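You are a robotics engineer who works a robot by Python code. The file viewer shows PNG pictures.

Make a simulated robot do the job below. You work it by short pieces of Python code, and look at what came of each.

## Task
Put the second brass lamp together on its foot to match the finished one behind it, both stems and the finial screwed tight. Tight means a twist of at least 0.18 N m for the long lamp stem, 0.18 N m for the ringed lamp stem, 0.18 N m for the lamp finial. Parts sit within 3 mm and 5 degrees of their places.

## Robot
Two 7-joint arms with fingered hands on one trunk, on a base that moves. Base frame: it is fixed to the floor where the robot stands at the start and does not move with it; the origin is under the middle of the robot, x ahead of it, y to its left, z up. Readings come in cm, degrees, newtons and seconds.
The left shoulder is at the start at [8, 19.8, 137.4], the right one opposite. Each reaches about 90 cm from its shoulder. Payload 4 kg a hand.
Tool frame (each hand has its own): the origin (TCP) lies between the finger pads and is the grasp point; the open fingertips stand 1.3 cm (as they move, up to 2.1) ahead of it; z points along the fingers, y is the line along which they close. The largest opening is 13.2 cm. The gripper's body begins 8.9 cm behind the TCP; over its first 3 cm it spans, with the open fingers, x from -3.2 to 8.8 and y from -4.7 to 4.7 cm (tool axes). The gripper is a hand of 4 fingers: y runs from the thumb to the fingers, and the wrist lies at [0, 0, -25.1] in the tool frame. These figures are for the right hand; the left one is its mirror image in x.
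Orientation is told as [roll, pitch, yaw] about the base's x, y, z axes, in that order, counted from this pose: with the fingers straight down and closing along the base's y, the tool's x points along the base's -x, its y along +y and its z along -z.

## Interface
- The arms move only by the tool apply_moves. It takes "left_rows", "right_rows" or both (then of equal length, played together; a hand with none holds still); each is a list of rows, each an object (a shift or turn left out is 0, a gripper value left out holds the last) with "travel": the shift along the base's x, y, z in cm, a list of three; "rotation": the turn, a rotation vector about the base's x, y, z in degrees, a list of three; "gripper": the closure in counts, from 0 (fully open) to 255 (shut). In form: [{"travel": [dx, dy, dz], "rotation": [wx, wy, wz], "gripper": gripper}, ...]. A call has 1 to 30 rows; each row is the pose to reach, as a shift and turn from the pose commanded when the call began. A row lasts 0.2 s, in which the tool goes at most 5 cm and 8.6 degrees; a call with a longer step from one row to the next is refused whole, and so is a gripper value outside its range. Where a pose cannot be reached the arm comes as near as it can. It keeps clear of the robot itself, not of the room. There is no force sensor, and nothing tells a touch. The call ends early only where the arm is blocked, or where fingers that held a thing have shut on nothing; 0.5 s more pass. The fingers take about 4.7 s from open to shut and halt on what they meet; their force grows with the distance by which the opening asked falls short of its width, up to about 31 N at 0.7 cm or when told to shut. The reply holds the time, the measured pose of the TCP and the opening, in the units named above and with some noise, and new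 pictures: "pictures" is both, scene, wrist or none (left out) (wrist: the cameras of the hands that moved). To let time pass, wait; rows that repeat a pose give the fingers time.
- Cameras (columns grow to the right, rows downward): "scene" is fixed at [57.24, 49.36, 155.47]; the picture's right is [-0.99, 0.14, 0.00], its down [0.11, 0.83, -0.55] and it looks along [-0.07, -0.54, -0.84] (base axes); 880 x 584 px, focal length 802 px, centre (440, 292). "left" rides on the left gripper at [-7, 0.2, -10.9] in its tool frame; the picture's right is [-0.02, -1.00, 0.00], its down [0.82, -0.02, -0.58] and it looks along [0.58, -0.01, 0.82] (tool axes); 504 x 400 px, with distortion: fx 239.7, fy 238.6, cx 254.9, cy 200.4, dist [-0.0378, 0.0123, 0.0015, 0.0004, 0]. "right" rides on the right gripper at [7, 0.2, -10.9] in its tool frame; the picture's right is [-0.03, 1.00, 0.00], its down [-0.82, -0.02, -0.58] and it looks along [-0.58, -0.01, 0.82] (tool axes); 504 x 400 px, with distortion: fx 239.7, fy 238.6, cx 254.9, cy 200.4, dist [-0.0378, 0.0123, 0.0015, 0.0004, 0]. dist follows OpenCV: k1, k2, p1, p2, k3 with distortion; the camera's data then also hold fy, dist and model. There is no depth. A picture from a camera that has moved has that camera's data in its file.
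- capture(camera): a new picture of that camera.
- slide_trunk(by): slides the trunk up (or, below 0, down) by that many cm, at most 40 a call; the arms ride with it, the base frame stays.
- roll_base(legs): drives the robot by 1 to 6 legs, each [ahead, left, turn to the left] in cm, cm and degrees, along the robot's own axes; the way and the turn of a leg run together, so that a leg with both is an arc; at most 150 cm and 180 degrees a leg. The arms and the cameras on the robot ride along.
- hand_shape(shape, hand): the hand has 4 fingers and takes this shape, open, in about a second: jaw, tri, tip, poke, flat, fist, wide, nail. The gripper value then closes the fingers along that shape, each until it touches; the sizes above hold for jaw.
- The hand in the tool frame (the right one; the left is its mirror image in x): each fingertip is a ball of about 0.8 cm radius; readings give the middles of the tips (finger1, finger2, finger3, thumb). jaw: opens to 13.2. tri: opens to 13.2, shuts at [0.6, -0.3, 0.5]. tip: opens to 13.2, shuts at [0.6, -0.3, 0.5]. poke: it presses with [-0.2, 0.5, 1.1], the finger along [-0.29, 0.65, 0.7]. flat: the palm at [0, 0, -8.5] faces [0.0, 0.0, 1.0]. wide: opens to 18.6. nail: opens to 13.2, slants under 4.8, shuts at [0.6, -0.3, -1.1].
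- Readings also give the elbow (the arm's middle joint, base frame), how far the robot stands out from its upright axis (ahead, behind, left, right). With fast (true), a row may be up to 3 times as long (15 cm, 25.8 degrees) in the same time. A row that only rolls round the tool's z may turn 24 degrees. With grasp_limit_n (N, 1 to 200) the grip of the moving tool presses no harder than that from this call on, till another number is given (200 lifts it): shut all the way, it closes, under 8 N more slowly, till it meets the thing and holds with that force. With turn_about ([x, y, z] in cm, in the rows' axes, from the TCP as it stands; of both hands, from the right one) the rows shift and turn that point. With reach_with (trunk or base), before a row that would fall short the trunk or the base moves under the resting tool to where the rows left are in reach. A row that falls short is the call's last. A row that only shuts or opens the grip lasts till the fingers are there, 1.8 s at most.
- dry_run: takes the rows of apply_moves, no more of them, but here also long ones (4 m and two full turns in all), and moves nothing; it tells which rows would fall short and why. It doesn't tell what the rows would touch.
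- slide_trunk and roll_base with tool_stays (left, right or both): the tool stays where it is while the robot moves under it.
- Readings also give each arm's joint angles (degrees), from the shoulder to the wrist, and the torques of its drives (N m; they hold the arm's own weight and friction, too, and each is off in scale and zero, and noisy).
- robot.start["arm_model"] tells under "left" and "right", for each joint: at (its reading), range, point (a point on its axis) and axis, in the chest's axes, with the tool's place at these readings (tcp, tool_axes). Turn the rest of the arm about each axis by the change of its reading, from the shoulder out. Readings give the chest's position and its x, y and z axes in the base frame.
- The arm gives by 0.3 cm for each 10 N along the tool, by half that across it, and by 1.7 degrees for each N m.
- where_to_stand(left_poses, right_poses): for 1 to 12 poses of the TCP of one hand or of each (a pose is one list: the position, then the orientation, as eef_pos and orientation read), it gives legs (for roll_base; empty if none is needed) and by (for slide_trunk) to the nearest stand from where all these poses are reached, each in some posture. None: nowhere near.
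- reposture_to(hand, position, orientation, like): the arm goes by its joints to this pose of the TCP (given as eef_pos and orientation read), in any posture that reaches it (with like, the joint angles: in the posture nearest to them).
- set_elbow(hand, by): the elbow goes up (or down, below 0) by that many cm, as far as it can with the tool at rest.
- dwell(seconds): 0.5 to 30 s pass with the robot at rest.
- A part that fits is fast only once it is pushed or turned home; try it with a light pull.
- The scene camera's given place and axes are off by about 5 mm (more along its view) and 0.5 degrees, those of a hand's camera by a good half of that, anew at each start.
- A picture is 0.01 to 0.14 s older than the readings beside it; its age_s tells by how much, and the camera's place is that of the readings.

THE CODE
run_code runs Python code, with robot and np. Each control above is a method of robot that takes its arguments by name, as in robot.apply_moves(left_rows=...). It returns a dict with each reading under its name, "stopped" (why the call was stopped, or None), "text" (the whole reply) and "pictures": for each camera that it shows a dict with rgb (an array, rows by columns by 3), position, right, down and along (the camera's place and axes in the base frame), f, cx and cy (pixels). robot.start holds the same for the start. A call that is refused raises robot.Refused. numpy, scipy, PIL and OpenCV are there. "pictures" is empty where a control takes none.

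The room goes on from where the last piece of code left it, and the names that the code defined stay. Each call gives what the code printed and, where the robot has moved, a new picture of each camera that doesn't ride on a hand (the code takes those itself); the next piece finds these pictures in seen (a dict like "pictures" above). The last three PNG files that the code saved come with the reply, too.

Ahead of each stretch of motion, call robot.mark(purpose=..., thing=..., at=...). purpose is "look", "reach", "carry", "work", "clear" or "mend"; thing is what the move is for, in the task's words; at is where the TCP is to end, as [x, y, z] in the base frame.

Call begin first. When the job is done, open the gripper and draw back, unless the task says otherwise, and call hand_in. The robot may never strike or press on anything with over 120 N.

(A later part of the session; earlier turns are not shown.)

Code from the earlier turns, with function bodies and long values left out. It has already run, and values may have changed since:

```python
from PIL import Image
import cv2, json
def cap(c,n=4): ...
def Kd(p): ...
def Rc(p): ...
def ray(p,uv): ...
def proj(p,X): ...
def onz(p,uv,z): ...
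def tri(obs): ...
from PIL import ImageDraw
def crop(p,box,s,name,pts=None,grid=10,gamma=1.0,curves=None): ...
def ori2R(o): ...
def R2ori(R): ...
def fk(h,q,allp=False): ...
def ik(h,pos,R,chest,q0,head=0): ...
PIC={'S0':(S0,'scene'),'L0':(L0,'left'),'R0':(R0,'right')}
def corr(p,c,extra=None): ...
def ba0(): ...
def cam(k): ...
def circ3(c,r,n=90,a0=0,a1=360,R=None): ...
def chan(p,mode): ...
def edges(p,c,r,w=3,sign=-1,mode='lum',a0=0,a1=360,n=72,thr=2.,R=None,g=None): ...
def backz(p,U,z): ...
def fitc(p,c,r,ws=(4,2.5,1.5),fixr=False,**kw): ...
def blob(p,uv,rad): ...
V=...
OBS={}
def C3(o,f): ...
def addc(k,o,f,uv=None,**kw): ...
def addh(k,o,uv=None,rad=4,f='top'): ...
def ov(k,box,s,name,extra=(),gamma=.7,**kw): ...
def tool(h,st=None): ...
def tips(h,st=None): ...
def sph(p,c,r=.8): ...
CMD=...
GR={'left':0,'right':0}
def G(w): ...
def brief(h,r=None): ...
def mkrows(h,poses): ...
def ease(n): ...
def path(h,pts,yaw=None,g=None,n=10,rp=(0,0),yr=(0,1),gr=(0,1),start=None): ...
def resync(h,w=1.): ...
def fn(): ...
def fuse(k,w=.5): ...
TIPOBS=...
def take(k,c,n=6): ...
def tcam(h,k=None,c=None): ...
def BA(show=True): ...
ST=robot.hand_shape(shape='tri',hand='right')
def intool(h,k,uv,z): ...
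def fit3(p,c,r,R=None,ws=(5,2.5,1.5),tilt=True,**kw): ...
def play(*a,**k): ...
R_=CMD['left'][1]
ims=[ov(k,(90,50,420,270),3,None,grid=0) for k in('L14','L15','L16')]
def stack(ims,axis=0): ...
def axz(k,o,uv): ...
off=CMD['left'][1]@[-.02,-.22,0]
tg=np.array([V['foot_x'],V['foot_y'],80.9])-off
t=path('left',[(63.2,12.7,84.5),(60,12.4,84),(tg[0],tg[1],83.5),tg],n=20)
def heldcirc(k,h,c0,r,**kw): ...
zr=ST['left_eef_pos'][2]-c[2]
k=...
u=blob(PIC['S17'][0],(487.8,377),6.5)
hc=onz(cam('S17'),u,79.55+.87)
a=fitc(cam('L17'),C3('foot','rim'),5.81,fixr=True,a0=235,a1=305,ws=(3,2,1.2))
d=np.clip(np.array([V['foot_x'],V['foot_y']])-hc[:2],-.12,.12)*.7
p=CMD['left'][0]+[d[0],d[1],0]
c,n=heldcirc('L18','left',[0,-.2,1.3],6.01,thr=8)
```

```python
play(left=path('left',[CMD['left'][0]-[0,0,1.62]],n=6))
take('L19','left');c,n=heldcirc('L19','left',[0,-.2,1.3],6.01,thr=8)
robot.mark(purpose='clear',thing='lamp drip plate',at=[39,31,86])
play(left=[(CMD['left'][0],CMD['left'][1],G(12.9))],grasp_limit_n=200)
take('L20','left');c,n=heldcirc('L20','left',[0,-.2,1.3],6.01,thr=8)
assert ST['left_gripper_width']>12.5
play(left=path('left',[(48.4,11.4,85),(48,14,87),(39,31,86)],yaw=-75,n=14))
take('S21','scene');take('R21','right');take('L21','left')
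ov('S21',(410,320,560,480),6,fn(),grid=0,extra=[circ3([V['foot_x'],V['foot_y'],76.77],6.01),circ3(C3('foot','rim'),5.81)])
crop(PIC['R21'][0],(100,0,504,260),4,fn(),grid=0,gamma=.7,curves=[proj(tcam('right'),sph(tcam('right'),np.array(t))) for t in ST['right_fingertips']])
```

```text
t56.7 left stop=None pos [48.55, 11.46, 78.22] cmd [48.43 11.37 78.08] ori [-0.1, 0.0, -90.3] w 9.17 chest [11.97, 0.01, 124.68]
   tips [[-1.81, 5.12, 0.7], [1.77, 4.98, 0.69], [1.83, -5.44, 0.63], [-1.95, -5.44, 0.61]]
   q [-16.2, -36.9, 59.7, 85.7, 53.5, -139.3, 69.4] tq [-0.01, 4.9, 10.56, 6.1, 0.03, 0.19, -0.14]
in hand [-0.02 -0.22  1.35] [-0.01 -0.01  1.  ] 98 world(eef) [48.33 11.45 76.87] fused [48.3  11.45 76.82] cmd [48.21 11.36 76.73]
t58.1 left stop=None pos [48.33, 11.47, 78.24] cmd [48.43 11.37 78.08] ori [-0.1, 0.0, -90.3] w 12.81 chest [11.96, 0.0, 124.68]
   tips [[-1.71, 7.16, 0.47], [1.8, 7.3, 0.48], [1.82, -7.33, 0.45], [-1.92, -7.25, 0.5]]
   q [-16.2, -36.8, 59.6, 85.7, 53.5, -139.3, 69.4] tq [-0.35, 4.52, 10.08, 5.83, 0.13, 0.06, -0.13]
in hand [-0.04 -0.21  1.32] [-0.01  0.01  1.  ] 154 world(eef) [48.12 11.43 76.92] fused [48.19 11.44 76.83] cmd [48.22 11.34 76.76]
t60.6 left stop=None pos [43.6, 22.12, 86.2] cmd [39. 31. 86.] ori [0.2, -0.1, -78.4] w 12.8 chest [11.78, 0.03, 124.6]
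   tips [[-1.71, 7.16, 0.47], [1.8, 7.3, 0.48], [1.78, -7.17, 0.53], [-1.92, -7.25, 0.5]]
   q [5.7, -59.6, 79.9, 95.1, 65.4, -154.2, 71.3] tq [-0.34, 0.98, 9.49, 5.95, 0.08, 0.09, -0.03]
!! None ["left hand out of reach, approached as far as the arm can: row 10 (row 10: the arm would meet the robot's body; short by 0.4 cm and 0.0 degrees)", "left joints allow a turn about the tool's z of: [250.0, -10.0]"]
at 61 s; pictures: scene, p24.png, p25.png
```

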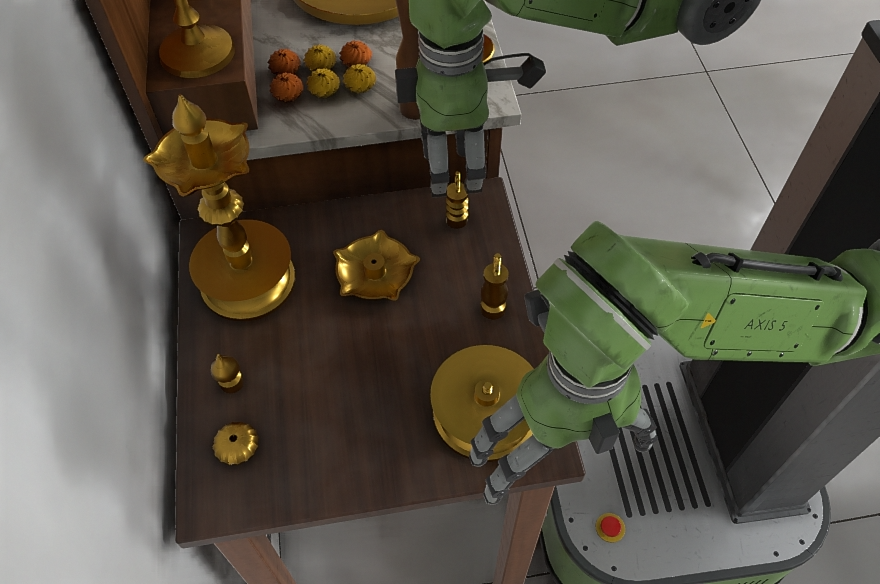

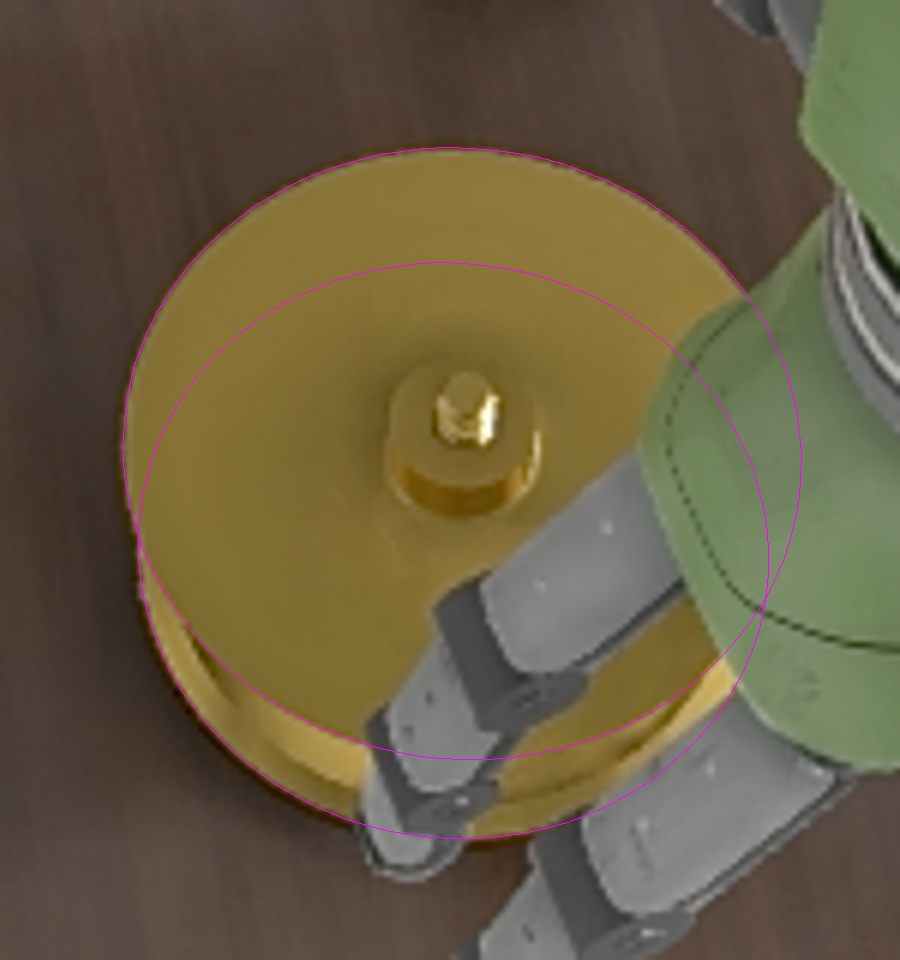

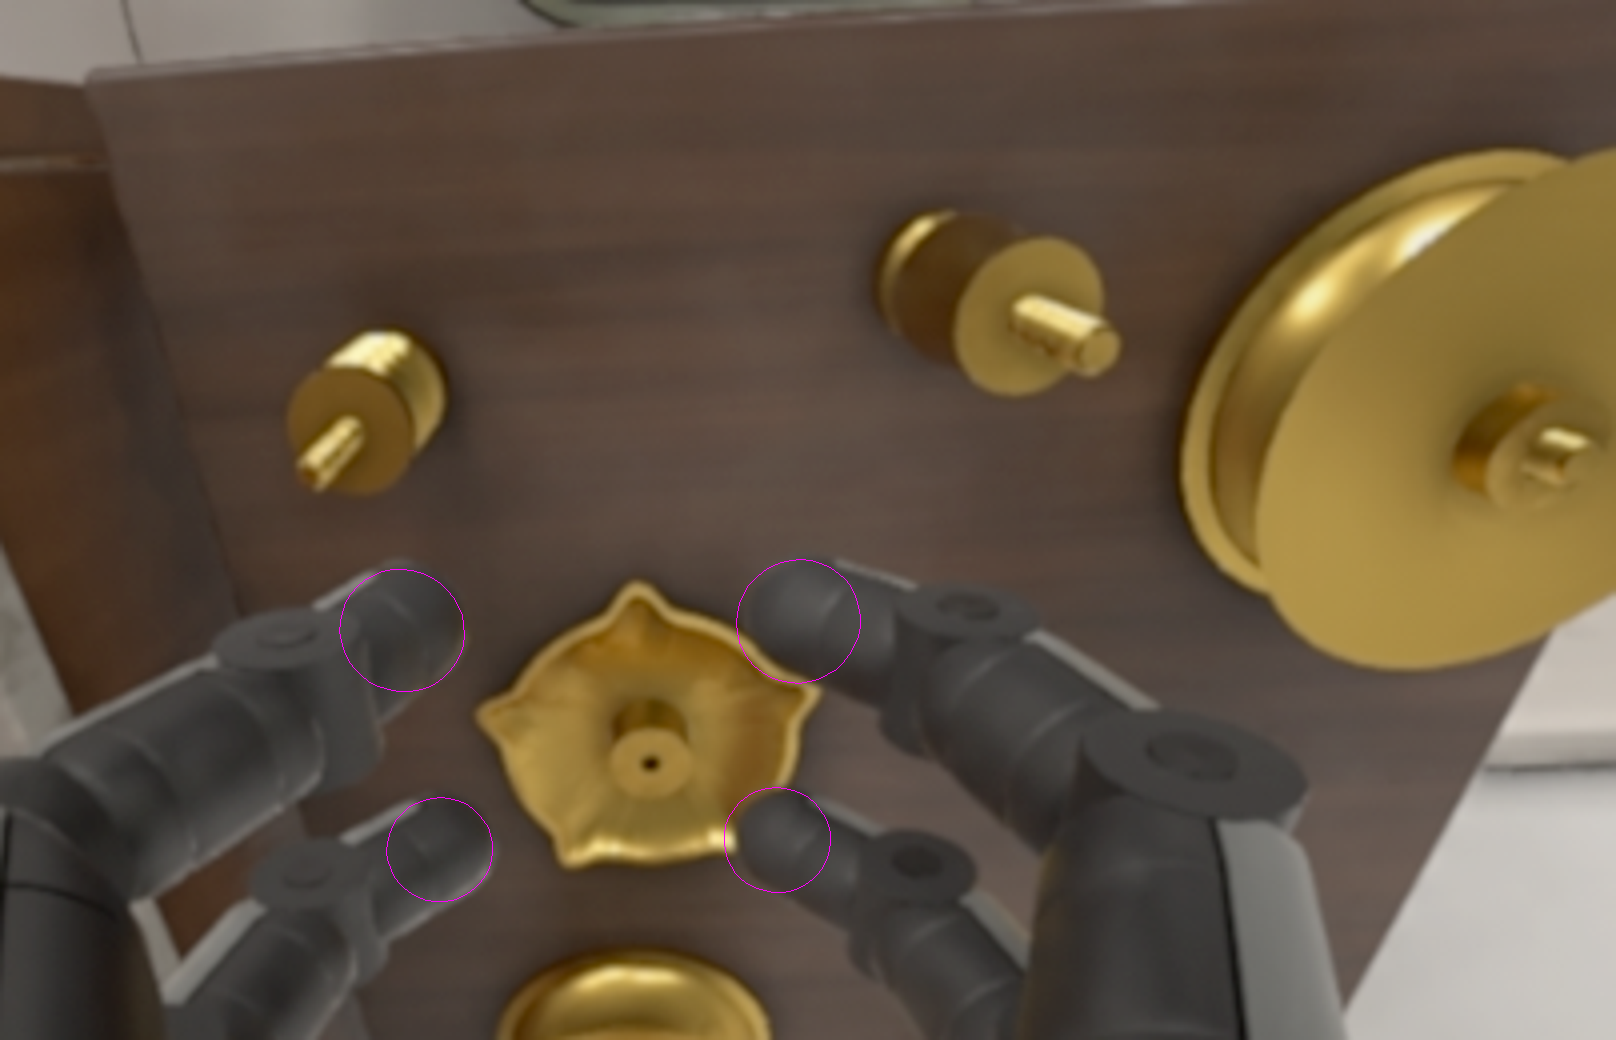

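```python
CMD['left']=[np.array(ST['left_eef_pos']),ori2R(ST['left_orientation'])]
def rect(k,xy,z0,z1,hw=3,s=40,gamma=.6):
    p=cam(k); d=np.array(xy)-p['position'][:2]; d/=np.linalg.norm(d); e=np.array([d[1],-d[0]])
    a=np.arange(-hw,hw,1/s); z=np.arange(z1,z0,-1/s); A,Z=np.meshgrid(a,z)
    X=np.c_[xy[0]+A.ravel()*e[0],xy[1]+A.ravel()*e[1],Z.ravel()]; U=proj(p,X).astype(np.float32).reshape(*A.shape,2)
    im=cv2.remap(p['rgb'],U[...,0],U[...,1],cv2.INTER_CUBIC); im=Image.fromarray((255*(im/255.)**gamma).astype(np.uint8)); D=ImageDraw.Draw(im)
    for zz in range(int(np.ceil(z0)),int(z1)+1):
        y=(z1-zz)*s; D.text((2,y-5),str(zz),fill='cyan')
        for aa in(-2,-1.5,-1,0,1,1.5,2): x=(aa+hw)*s; D.ellipse([x-1,y-1,x+1,y+1],fill='cyan')
    return im
def XY(o): return np.array([V[o+'_x'],V[o+'_y']])
X,e=tri([(cam('S0'),(217.8,354.3)),(cam('R1'),(327.5,238.5)),(cam('R2'),(347.3,297.5))]);print(X,e);V['fin_x'],V['fin_y']=X[:2]
stack([rect('S0',XY('long'),70,85),rect('L1',XY('long'),70,85),rect('R2',XY('ref'),75.65,90.65)[0:0] if 0 else rect('R2',XY('ref'),75,90),rect('S0',XY('ref'),75,90),rect('S0',XY('ring'),70,85),rect('L3',XY('fin'),70,85),rect('R2',XY('fin'),70,85)],1)
stack([rect(k,XY('ref'),74,104,hw=6,s=30) for k in('S0','R0','R1')],1)
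for tg in [(41,40,87),(38,44,87),(44,40,87),(35,47,87)]:
    print(tg);play(left=path('left',[(45,32,87),tg],yaw=-50,n=10),dry=True)
```

```text
[76.22  3.71 78.44] [0.11, 0.12, 0.01]
(41, 40, 87)
left hand would fall short: row 1, 2, 3, 4, 5, 6, 7, 8, 9, 10 (row 1: the arm would meet the robot's body; short by 0.6 cm and 1.0 degrees; the last pose is in reach with the trunk moved by 5.0 cm; with reach_with the robot looks for a place from which the rows are in reach)
left fingertips at the last pose, as now bent (base frame): [[47.7, 43.3, 86.5], [45.4, 46.1, 86.5], [34.3, 36.7, 86.6], [36.7, 33.8, 86.6]]
(38, 44, 87)
left hand would fall short: row 1, 2, 3, 4, 5, 6, 7, 8, 9, 10 (row 1: the arm would meet the robot's body; short by 0.6 cm and 1.0 degrees; another posture of the arm reaches the last pose; with reach_with the robot looks for a place from which the rows are in reach)
left fingertips at the last pose, as now bent (base frame): [[44.7, 47.3, 86.5], [42.4, 50.1, 86.5], [31.3, 40.7, 86.6], [33.7, 37.8, 86.6]]
(44, 40, 87)
left hand would fall short: row 1, 2, 3, 4, 5, 6, 7, 8, 9, 10 (row 1: the arm would meet the robot's body; short by 0.6 cm and 1.0 degrees; another posture of the arm reaches the last pose; with reach_with the robot looks for a place from which the rows are in reach)
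left fingertips at the last pose, as now bent (base frame): [[50.7, 43.3, 86.5], [48.4, 46.1, 86.5], [37.3, 36.7, 86.6], [39.7, 33.8, 86.6]]
(35, 47, 87)
left hand would fall short: row 1, 2, 3, 4, 5, 6, 7, 8, 9, 10 (row 1: the arm would meet the robot's body; short by 0.6 cm and 1.0 degrees; another posture of the arm reaches the last pose; with reach_with the robot looks for a place from which the rows are in reach)
left fingertips at the last pose, as now bent (base frame): [[41.7, 50.3, 86.5], [39.4, 53.1, 86.5], [28.3, 43.7, 86.6], [30.7, 40.8, 86.6]]
at 61 s; pictures: scene, p26.png, p27.png
```

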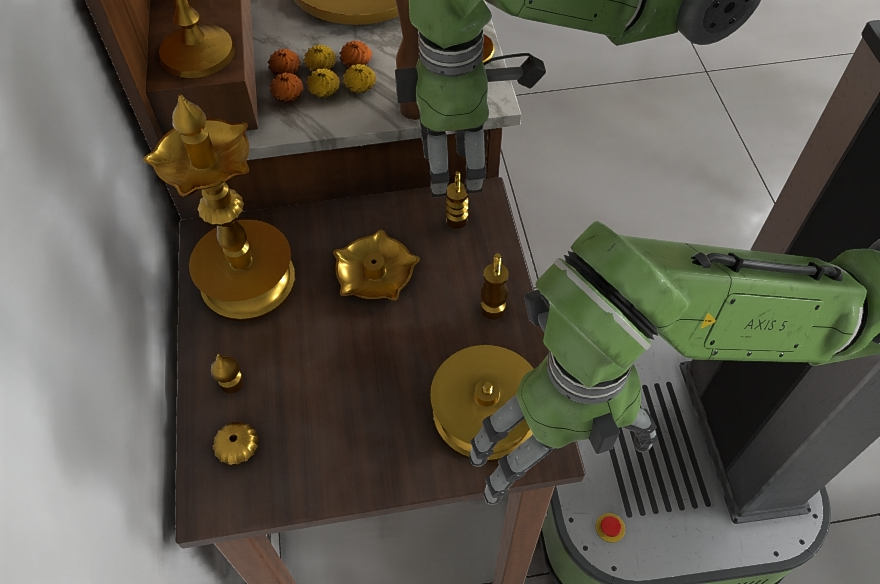

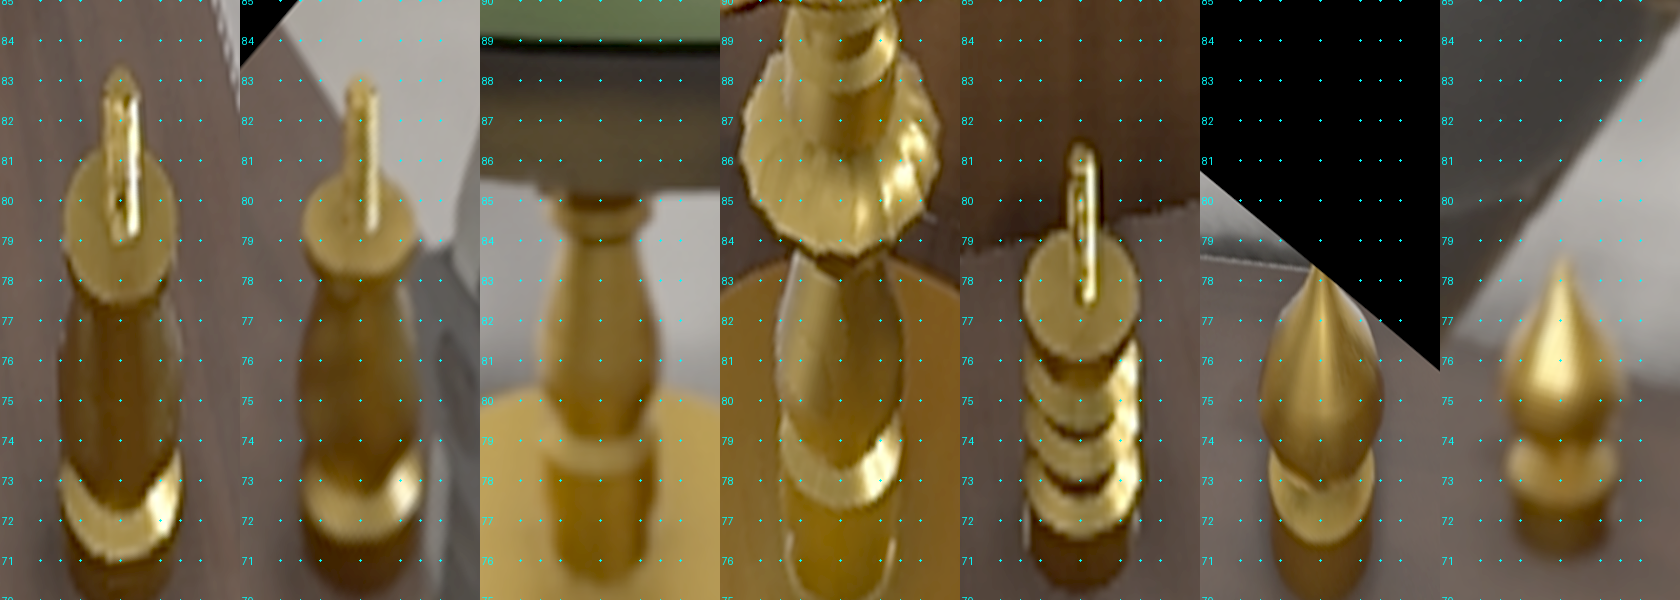

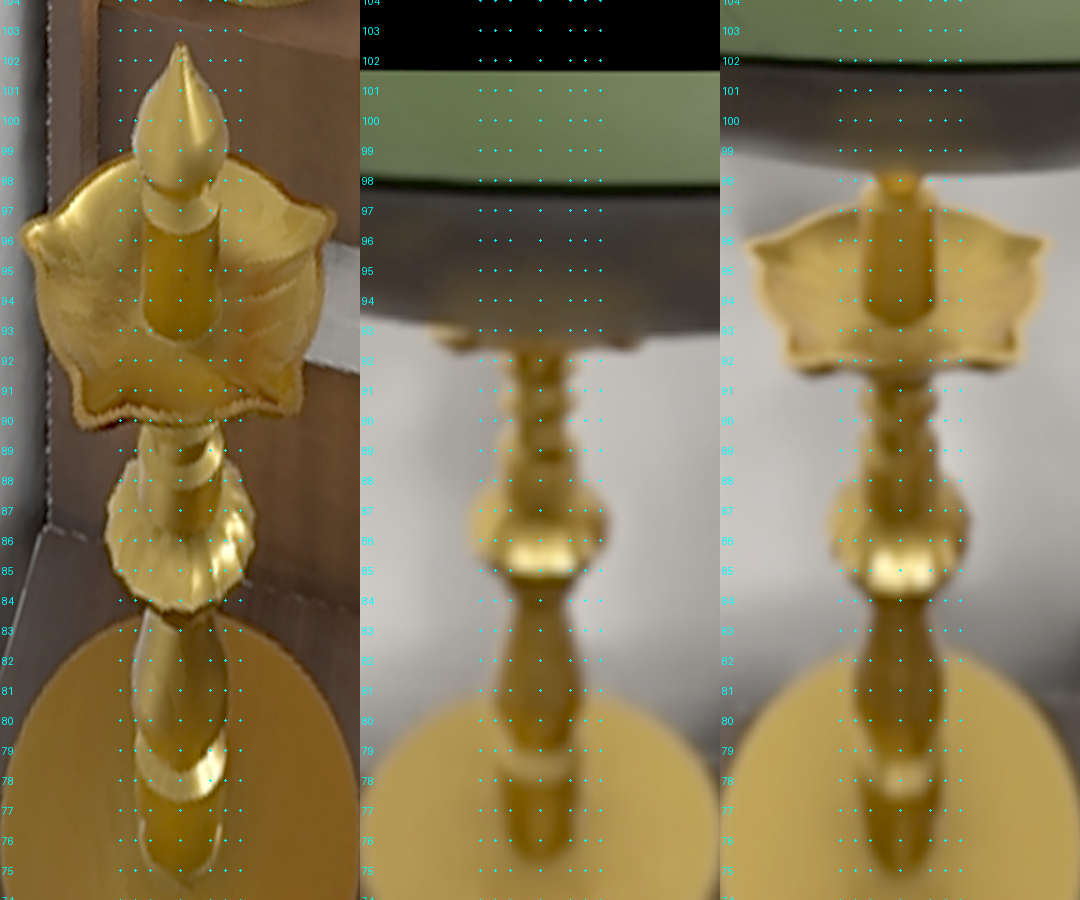

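```python
for tg in [(42,42,86),(38,46,86)]:
    print(tg);t=path('left',[(49,26,86),(47,36,86),tg],yaw=-50,n=13)[1:];play(left=t,dry=True)
tr=path('right',[(46,-4,90),(V['long_x'],V['long_y'],85)],yaw=60,n=12,g=G(3.6))
play(right=tr,dry=True)
play(left=t,right=tr,dry=True)
```

```text
(42, 42, 86)
left hand would fall short: row 1, 2, 3, 4, 5, 6, 7, 8, 9, 10, 11, 12 (row 1: the arm would meet the robot's body; short by 1.2 cm and 2.0 degrees; another posture of the arm reaches the last pose; with reach_with the robot looks for a place from which the rows are in reach)
left fingertips at the last pose, as now bent (base frame): [[48.7, 45.3, 85.5], [46.4, 48.1, 85.5], [35.3, 38.7, 85.6], [37.7, 35.8, 85.6]]
(38, 46, 86)
left hand would fall short: row 1, 2, 3, 4, 5, 6, 7, 8, 9, 10, 11, 12 (row 1: the arm would meet the robot's body; short by 1.2 cm and 2.0 degrees; another posture of the arm reaches the last pose; with reach_with the robot looks for a place from which the rows are in reach)
left fingertips at the last pose, as now bent (base frame): [[44.7, 49.3, 85.5], [42.4, 52.1, 85.5], [31.3, 42.7, 85.6], [33.7, 39.8, 85.6]]
every row is in reach
right fingertips at the last pose, as now bent (base frame): [[41.9, -2.3, 84.4], [43.7, 0.8, 84.4], [48.2, -1.8, 84.4], [46.4, -4.9, 84.4]]
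left hand would fall short: row 1, 2, 3, 4, 5, 6, 7, 8, 9, 10, 11, 12 (row 1: the arm would meet the robot's body; short by 1.2 cm and 2.0 degrees; another posture of the arm reaches the last pose; with reach_with the robot looks for a place from which the rows are in reach)
left fingertips at the last pose, as now bent (base frame): [[44.7, 49.3, 85.5], [42.4, 52.1, 85.5], [31.3, 42.7, 85.6], [33.7, 39.8, 85.6]]
right fingertips at the last pose, as now bent (base frame): [[41.9, -2.3, 84.4], [43.7, 0.8, 84.4], [48.2, -1.8, 84.4], [46.4, -4.9, 84.4]]
at 61 s; pictures: scene
```

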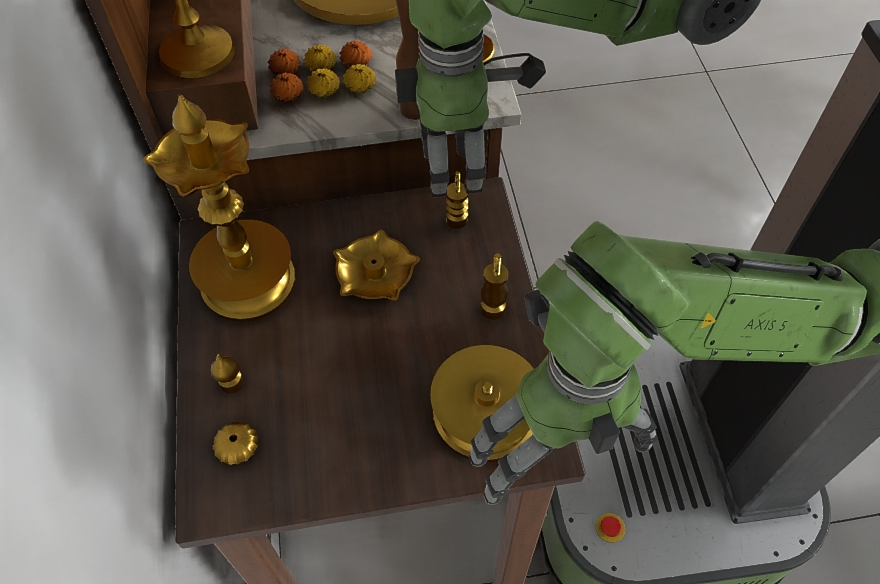

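```python
p,R_=CMD['left']
for d in [(1,0,0),(3,0,0),(3,-.5,0),(3,.5,0),(3,0,-1)]:
    print(d,robot.dry_run(left_rows=[{'travel':list(d)}])['text'].split('\n')[0])
for pts in [[(52,22,85),(54,32,85),(42,44,85)],[(54,21,85),(54,34,85),(40,46,85)]]:
    t=path('left',pts,yaw=-50,n=14,yr=(.3,1),rp=None);play(left=t,dry=True)
```

```text
(1, 0, 0) every row is in reach
(3, 0, 0) every row is in reach
(3, -0.5, 0) every row is in reach
(3, 0.5, 0) every row is in reach
(3, 0, -1) every row is in reach
left hand would fall short: row 4, 5, 6, 7, 8, 9, 10, 11, 12, 13, 14 (row 4: the arm would meet the robot's body; short by 1.2 cm and 0.0 degrees; another posture of the arm reaches the last pose; with reach_with the robot looks for a place from which the rows are in reach)
left fingertips at the last pose, as now bent (base frame): [[48.7, 47.3, 84.6], [46.4, 50.1, 84.5], [35.3, 40.7, 84.5], [37.7, 37.8, 84.5]]
left hand would fall short: row 5, 6, 7, 8, 9, 10, 11, 12, 13, 14 (row 5: the arm would meet the robot's body; short by 1.9 cm and 0.0 degrees; another posture of the arm reaches the last pose; with reach_with the robot looks for a place from which the rows are in reach)
left fingertips at the last pose, as now bent (base frame): [[46.7, 49.3, 84.6], [44.4, 52.1, 84.5], [33.3, 42.7, 84.5], [35.7, 39.8, 84.5]]
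at 61 s; pictures: scene
```

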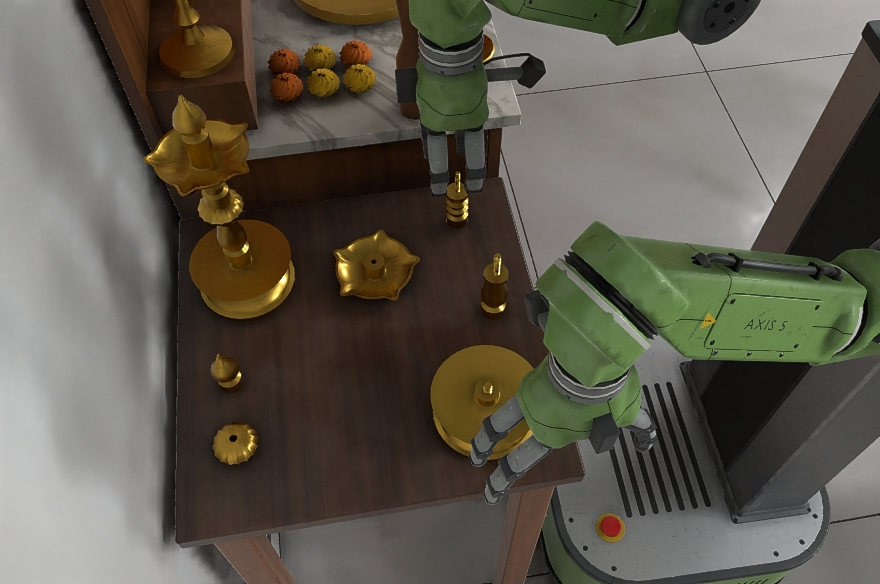

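```python
p,R_=CMD['left']
for rad in (32,36,40,44):
  for z in (82,87):
    rows=[{'travel':list(np.array([19.7+rad,22,z])-p)}]+[{'travel':list(np.array([19.7+rad*np.cos(a),19.8+rad*np.sin(a),z])-p)} for a in np.radians([10,20,30,40,50,60])]
    print(rad,z,robot.dry_run(left_rows=rows)['text'].split('\n')[0][:130])
```

```text
32 82 every row is in reach
32 87 left hand would fall short: row 2, 3, 4, 5, 6, 7 (row 2: the arm would meet the robot's body; short by 1.7 cm and 0.0 degrees; ano
36 82 every row is in reach
36 87 every row is in reach
40 82 every row is in reach
40 87 every row is in reach
44 82 every row is in reach
44 87 every row is in reach
at 61 s; pictures: scene
```

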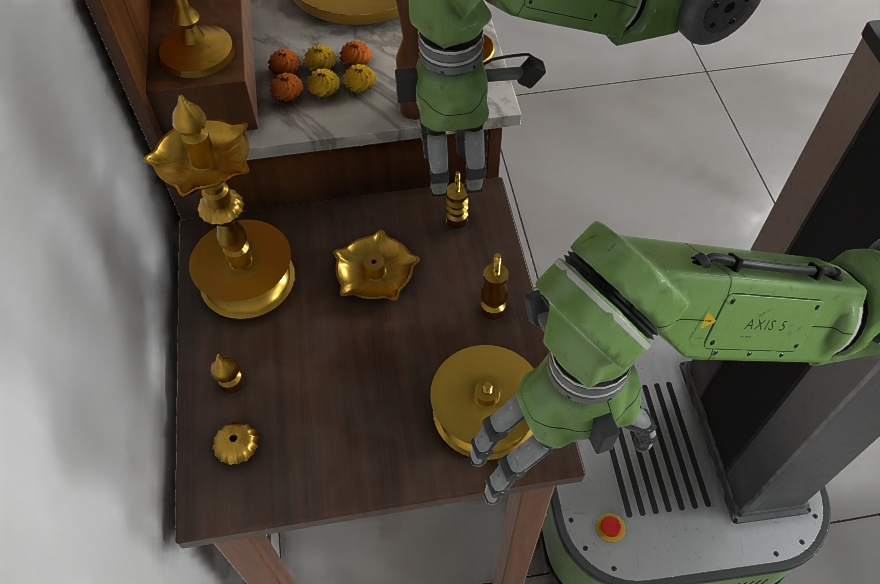

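```python
def ok(**k):
    T={h:list(t) for h,t in k.items()}; n=max(map(len,T.values()))
    r=robot.dry_run(**{h+'_rows':mkrows(h,t+[t[-1]]*(n-len(t))) for h,t in T.items()})
    good=r['text'].startswith('every row')
    if not good: print(r['text'])
    return good
def setg(t,g,i0=0): return [(p,R,g if i>=i0 else None) for i,(p,R,_) in enumerate(t)]
tl=path('left',[(54,21,82),(56,33,81),(45,42,82)],yaw=-60,n=18,yr=(.3,1))
tr=setg(path('right',[(46,-4,89),(V['long_x'],V['long_y'],88),(V['long_x'],V['long_y'],82)],yaw=90,n=18),G(3.6))
assert ok(left=tl,right=tr)
robot.mark(purpose='reach',thing='long lamp stem',at=[V['long_x'],V['long_y'],75.8])
ST=robot.hand_shape(shape='jaw',hand='right');GR['right']=0
play(left=tl,right=tr)
take('R22','right');take('S22','scene')
V.update(foot_pl_z=76.77,foot_pl_r=6.01)
addc('R22','long','top',ws=(4,2,1));addc('R22','foot','rim',a0=200,a1=340)
ov('R22',(0,0,504,400),3,fn(),grid=0,extra=[circ3(C3('foot','pl'),6.01),circ3(C3('long','top'),1.42),circ3(C3('bowl','top'),.3)])
```

```text
t66.0 left stop=None pos [45.01, 42.19, 82.02] cmd [45. 42. 82.] ori [-0.3, -0.2, -59.8] w 12.8 chest [11.96, 0.0, 124.53]
   tips [[-1.71, 7.16, 0.47], [1.8, 7.3, 0.48], [1.78, -7.17, 0.53], [-1.92, -7.25, 0.5]]
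   q [41.7, -31.8, 68.5, 75.7, 60.3, -147.9, 48.6] tq [-0.61, 6.36, 11.17, 5.5, 0.12, 0.11, -0.03]
t66.0 right stop=None pos [44.99, -1.86, 81.84] cmd [45.02 -2.08 82.  ] ori [0.4, 0.1, 90.2] w 3.58 chest [11.96, 0.0, 124.53]
   tips [[1.76, 2.58, 0.45], [-1.77, 2.58, 0.55], [-1.82, -2.59, 0.52], [1.82, -2.58, 0.48]]
   q [-35.2, -45.7, 81.5, 71.8, 127.7, 137.9, -17.3] tq [0.44, 5.66, 13.22, 4.84, -0.04, 0.01, 0.0]
R22 long top [45.03 -2.15 79.5 ] 1.407 64 66
R22 foot rim [47.93 10.92 72.71] 5.408 40 62
at 66 s; pictures: scene, p28.png
```

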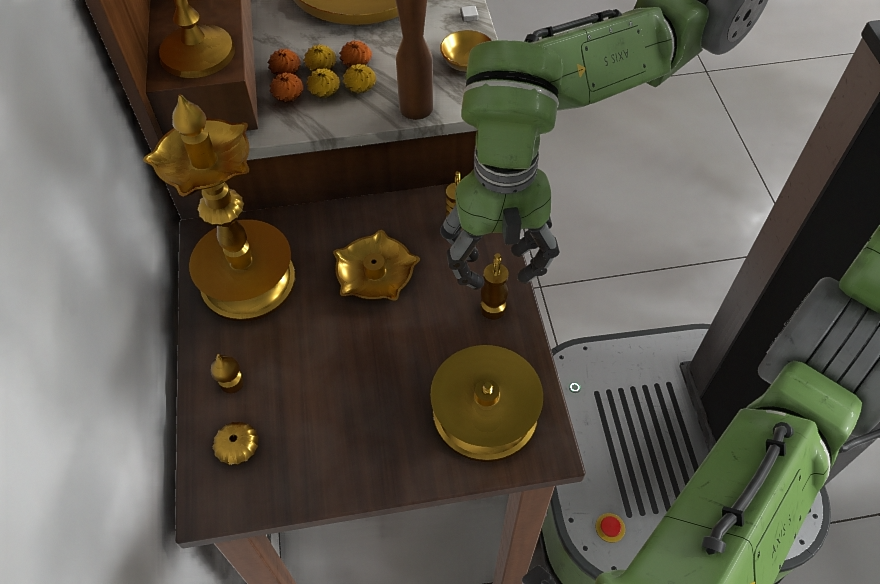

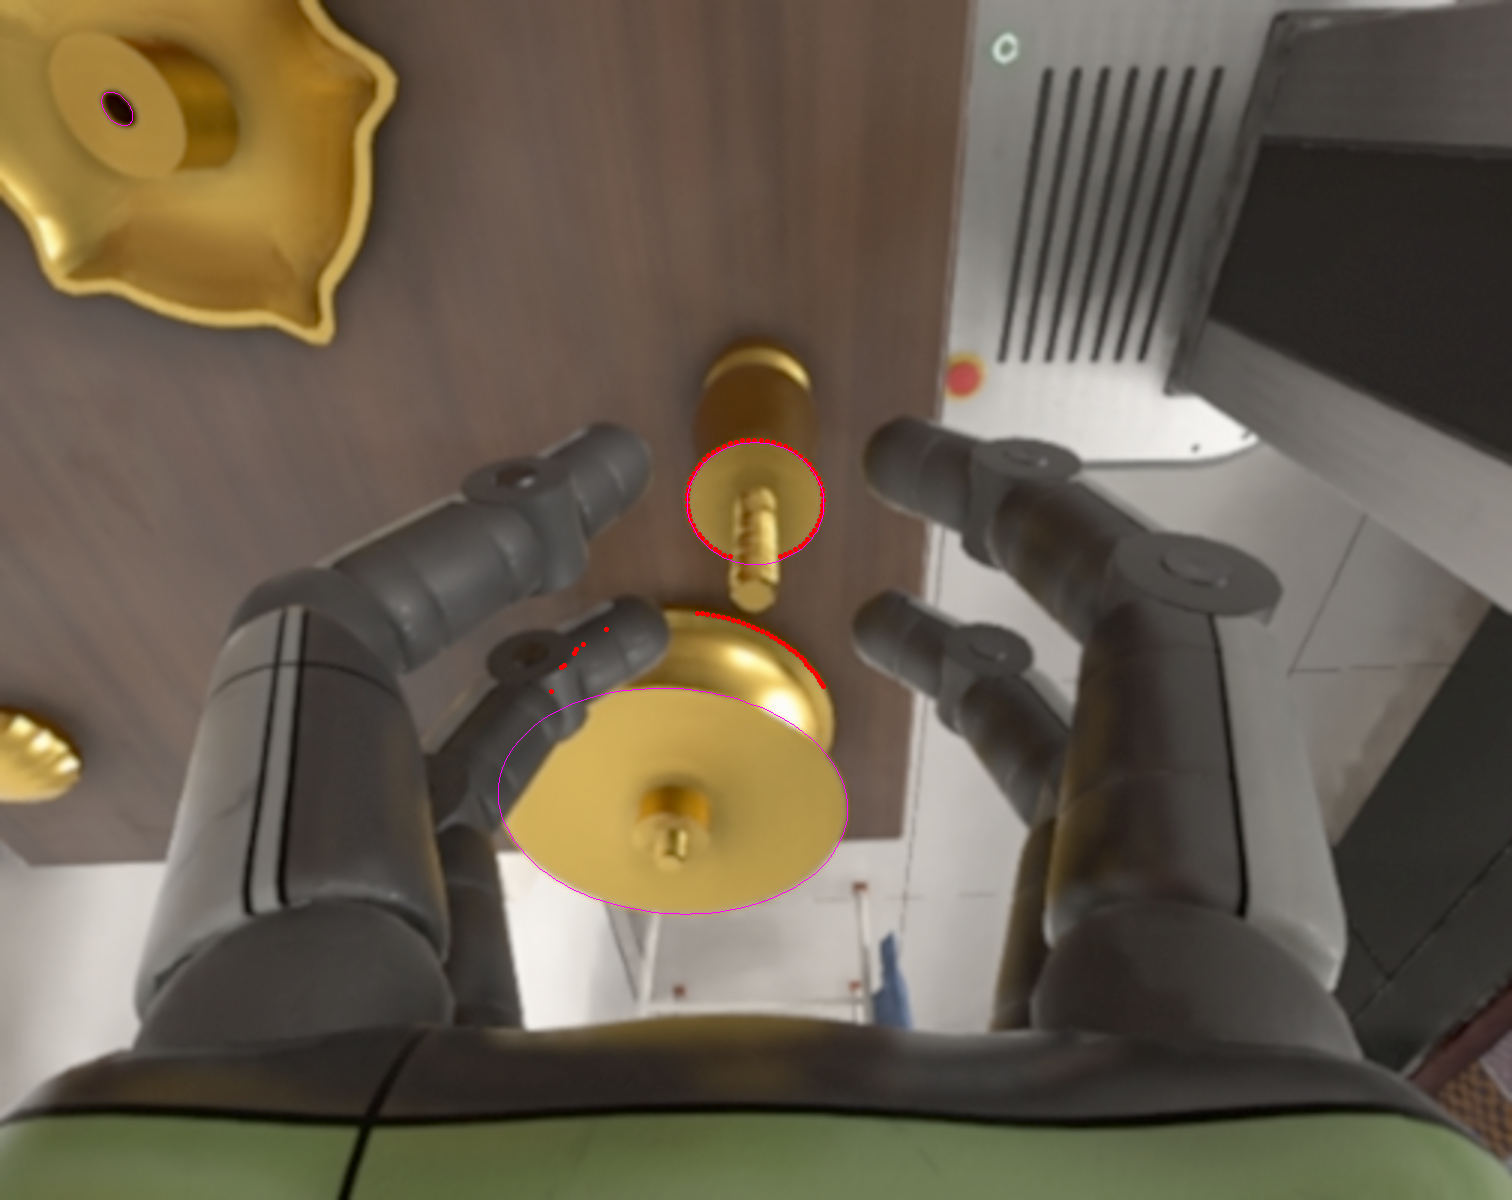

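```python
del OBS['R22','foot','rim']
addh('R22','bowl',None,8)
TIPOBS+=[('right',t,proj(tcam('right'),t)[0]+[.2,-.4]) for t in PIC['R21'][0]['st']['right_fingertips']]
V.update(pl_x=V['foot_x'],pl_y=V['foot_y'],pl_rim_z=76.77,pl_rim_r=6.01)
for k in('foot_pl_z','foot_pl_r'):V.pop(k)
addc('R22','pl','rim',mode='yel',thr=8);addc('R21','pl','rim',mode='yel',thr=8);addc('S22','pl','rim',mode='yel',thr=8,a0=170,a1=370)
BA()
c,r_,U,n=fitc(tcam('right','R22'),[0,0,2.4],1.42,ws=(4,2,1));print(c,r_)
def truepose(k):
    p,h=PIC[k]; q=cam(k); T=tcam(h,k); R=Rc(q).T@Rc(T); return q['position']-R@T['position'],R
tp,tR=truepose('R22');print(tp,R2ori(tR))
CMD['right']=[tp,ori2R(.7*R2ori(tR)+.3*np.array([0,0,90]))]
play(right=path('right',[(V['long_x'],V['long_y'],80),(V['long_x'],V['long_y'],75.5)],yaw=90,n=8))
take('R23','right')
play(right=[(*CMD['right'],255)],grasp_limit_n=14)
take('R24','right');take('S24','scene')
stack([ov(k,(150,100,360,320),4,None,grid=0) for k in('R23','R24')],1)
```

```text
R22 bowl [39.28 35.75] [58.63 -9.41 74.28]
R22 pl rim [48.22 11.31 76.77] 5.981 44 50
R21 pl rim [48.29 11.46 76.77] 6.019 25 29
S22 pl rim [48.23 11.39 76.77] 5.999 72 72
scene [-0.35  0.41  1.51 -0.37  0.54 -0.08] [0.21 0.21 0.14 0.13 0.13 0.09]
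left [-0.05 -0.21 -0.08 -0.02 -0.13  0.19] [0.04 0.04 0.07 0.09 0.1  0.1 ]
right [ 0.16  0.01 -0.23 -0.09 -0.2   0.29] [0.04 0.04 0.07 0.07 0.08 0.1 ]
foot_x 48.21±0.03; foot_y 11.35±0.03; plate_x 63.73±0.04; plate_y 8.92±0.04; knob_x 75.57±0.05; knob_y 11.69±0.06; bowl_x 58.69±0.04; bowl_y -9.40±0.04; long_x 45.04±0.03; long_y -2.09±0.03; ring_x 47.42±0.04; ring_y -16.30±0.04; ref_x 74.42±0.06; ref_y -10.17±0.06; foot_top_z 76.10±0.07; foot_top_r 1.69±0.01; foot_rim_z 72.69±0.07; foot_rim_r 5.81±0.01; plate_rim_z 72.58±0.07; plate_rim_r 6.01±0.02; plate_top_z 73.45±0.07; knob_top_z 74.28±0.08; bowl_top_z 74.28±0.08; long_top_z 79.49±0.07; long_top_r 1.42±0.01; ring_top_z 77.70±0.09; ring_top_r 1.40±0.02; ref_rim_z 76.77±0.08; ref_rim_r 6.03±0.02; pl_x 48.24±0.03; pl_y 11.40±0.04; pl_rim_z 76.79±0.07; pl_rim_r 6.01±0.02
cost 71.6176967009412
[0.17 0.01 2.4 ] 1.4229860581188525
[45.06 -1.9  81.84] [ 0.36  0.05 90.12]
t68.1 right stop=None pos [45.07, -2.11, 75.5] cmd [45.04 -2.09 75.5 ] ori [-0.1, -0.2, 90.1] w 3.58 chest [11.96, 0.0, 124.53]
   tips [[1.76, 2.58, 0.45], [-1.77, 2.58, 0.55], [-1.82, -2.59, 0.52], [1.82, -2.58, 0.48]]
   q [-34.7, -40.9, 68.2, 73.4, 136.2, 125.3, -9.3] tq [0.23, 5.26, 12.22, 4.98, 0.04, -0.06, 0.04]
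t69.9 right stop=None pos [45.02, -2.05, 75.47] cmd [45.04 -2.09 75.5 ] ori [-0.1, -0.2, 90.1] w 0.73 chest [11.98, 0.0, 124.53]
   tips [[1.8, 0.59, 0.37], [-1.81, 1.07, 0.47], [-1.73, -1.31, 0.46], [1.87, -0.56, 0.3]]
   q [-34.8, -40.9, 68.1, 73.5, 136.2, 125.1, -9.2] tq [-0.17, 6.44, 13.84, 5.16, 0.24, 0.16, -0.02]
at 70 s; pictures: scene, p29.png
```

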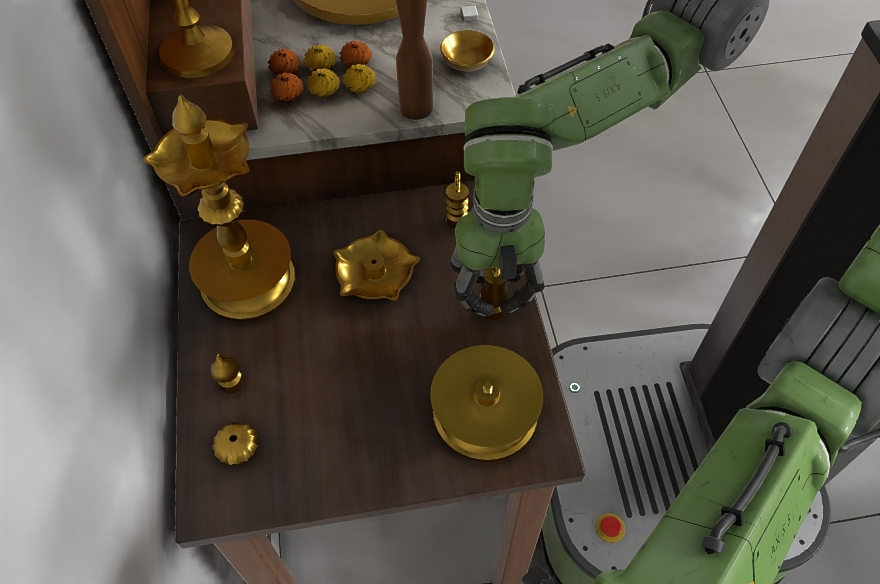

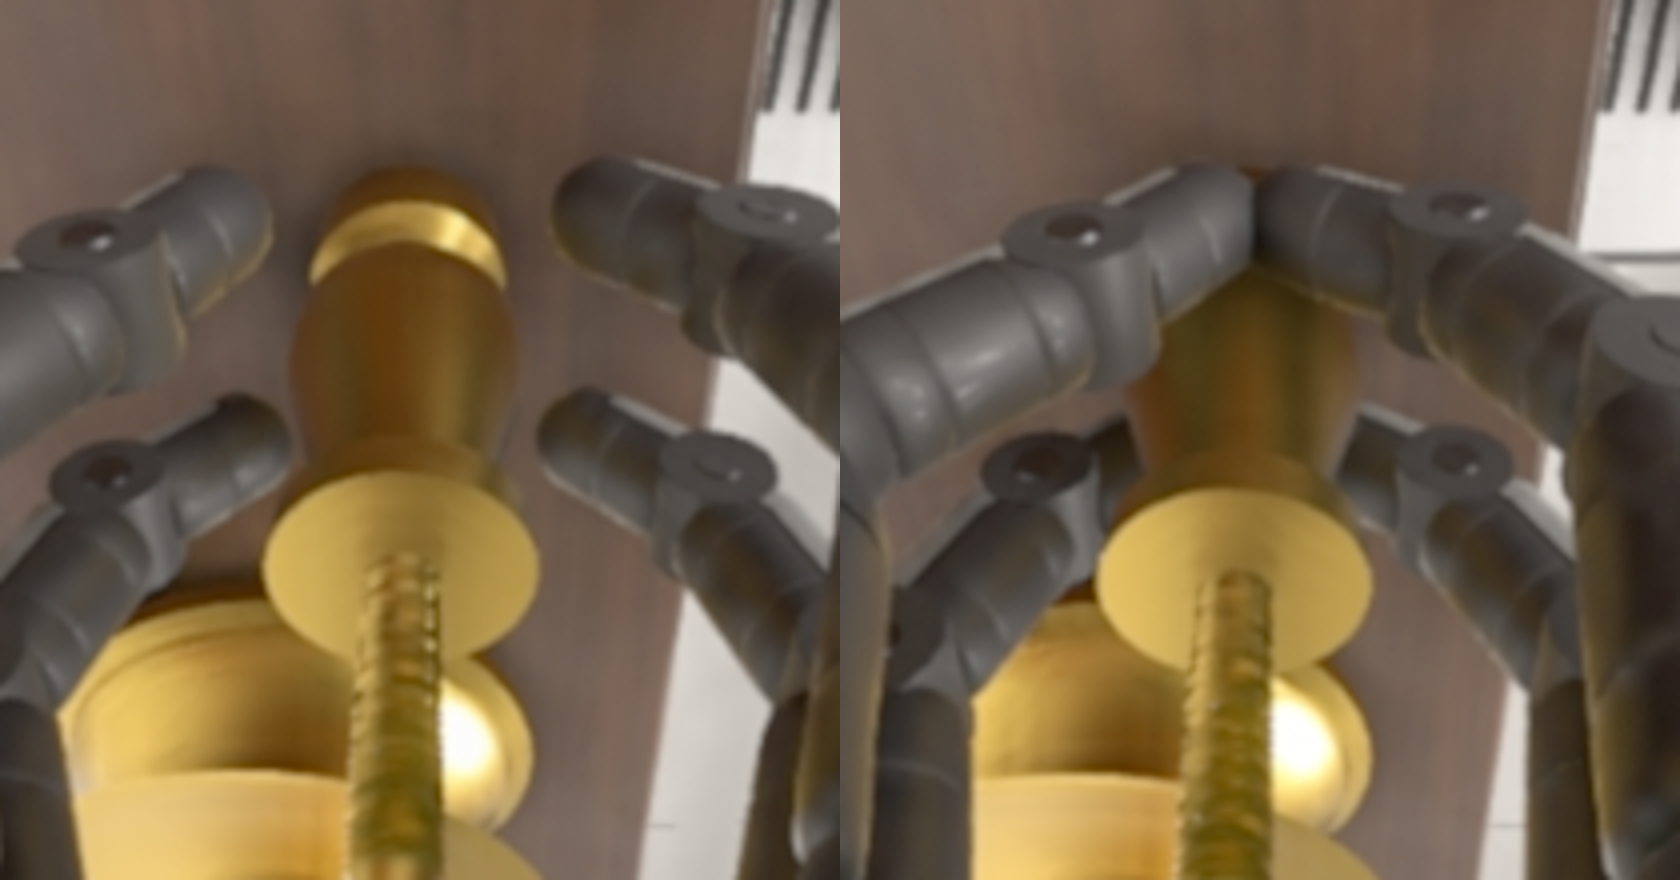

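```python
robot.mark(purpose='carry',thing='long lamp stem',at=[V['foot_x'],V['foot_y'],82])
play(right=path('right',[CMD['right'][0]+[0,0,1.5]],n=5))
take('R25','right');take('S25','scene')
for k in('R23','R24','R25'): print(k,*fit3(tcam('right',k),[0,0,-4],1.42,ws=(7,3,1.5),mode='lum',thr=4))
stack([ov(k,(170,100,340,360),4,None,grid=0) for k in('R23','R25')],1)
stack([ov(k,(455,250,535,330),8,None,grid=0) for k in('S24','S25')],1)
```

```text
t71.2 right stop=None pos [45.03, -2.2, 77.09] cmd [45.04 -2.09 77.  ] ori [-0.1, -0.2, 90.1] w 0.67 chest [11.99, 0.0, 124.53]
   tips [[1.8, 0.59, 0.37], [-1.81, 1.07, 0.47], [-1.73, -1.31, 0.46], [1.87, -0.56, 0.3]]
   q [-34.7, -42.1, 70.8, 73.9, 134.3, 128.3, -11.3] tq [0.77, 7.77, 14.65, 5.44, -0.01, 0.1, -0.02]
R23 [-0.09  0.02 -4.  ] [0.01 0.   1.  ] 149
R24 [-0.21 -0.06 -4.09] [0.02 0.01 1.  ] 156
R25 [-0.2  -0.08 -4.05] [0.01 0.02 1.  ] 145
at 71 s; pictures: scene, p30.png, p31.png
```

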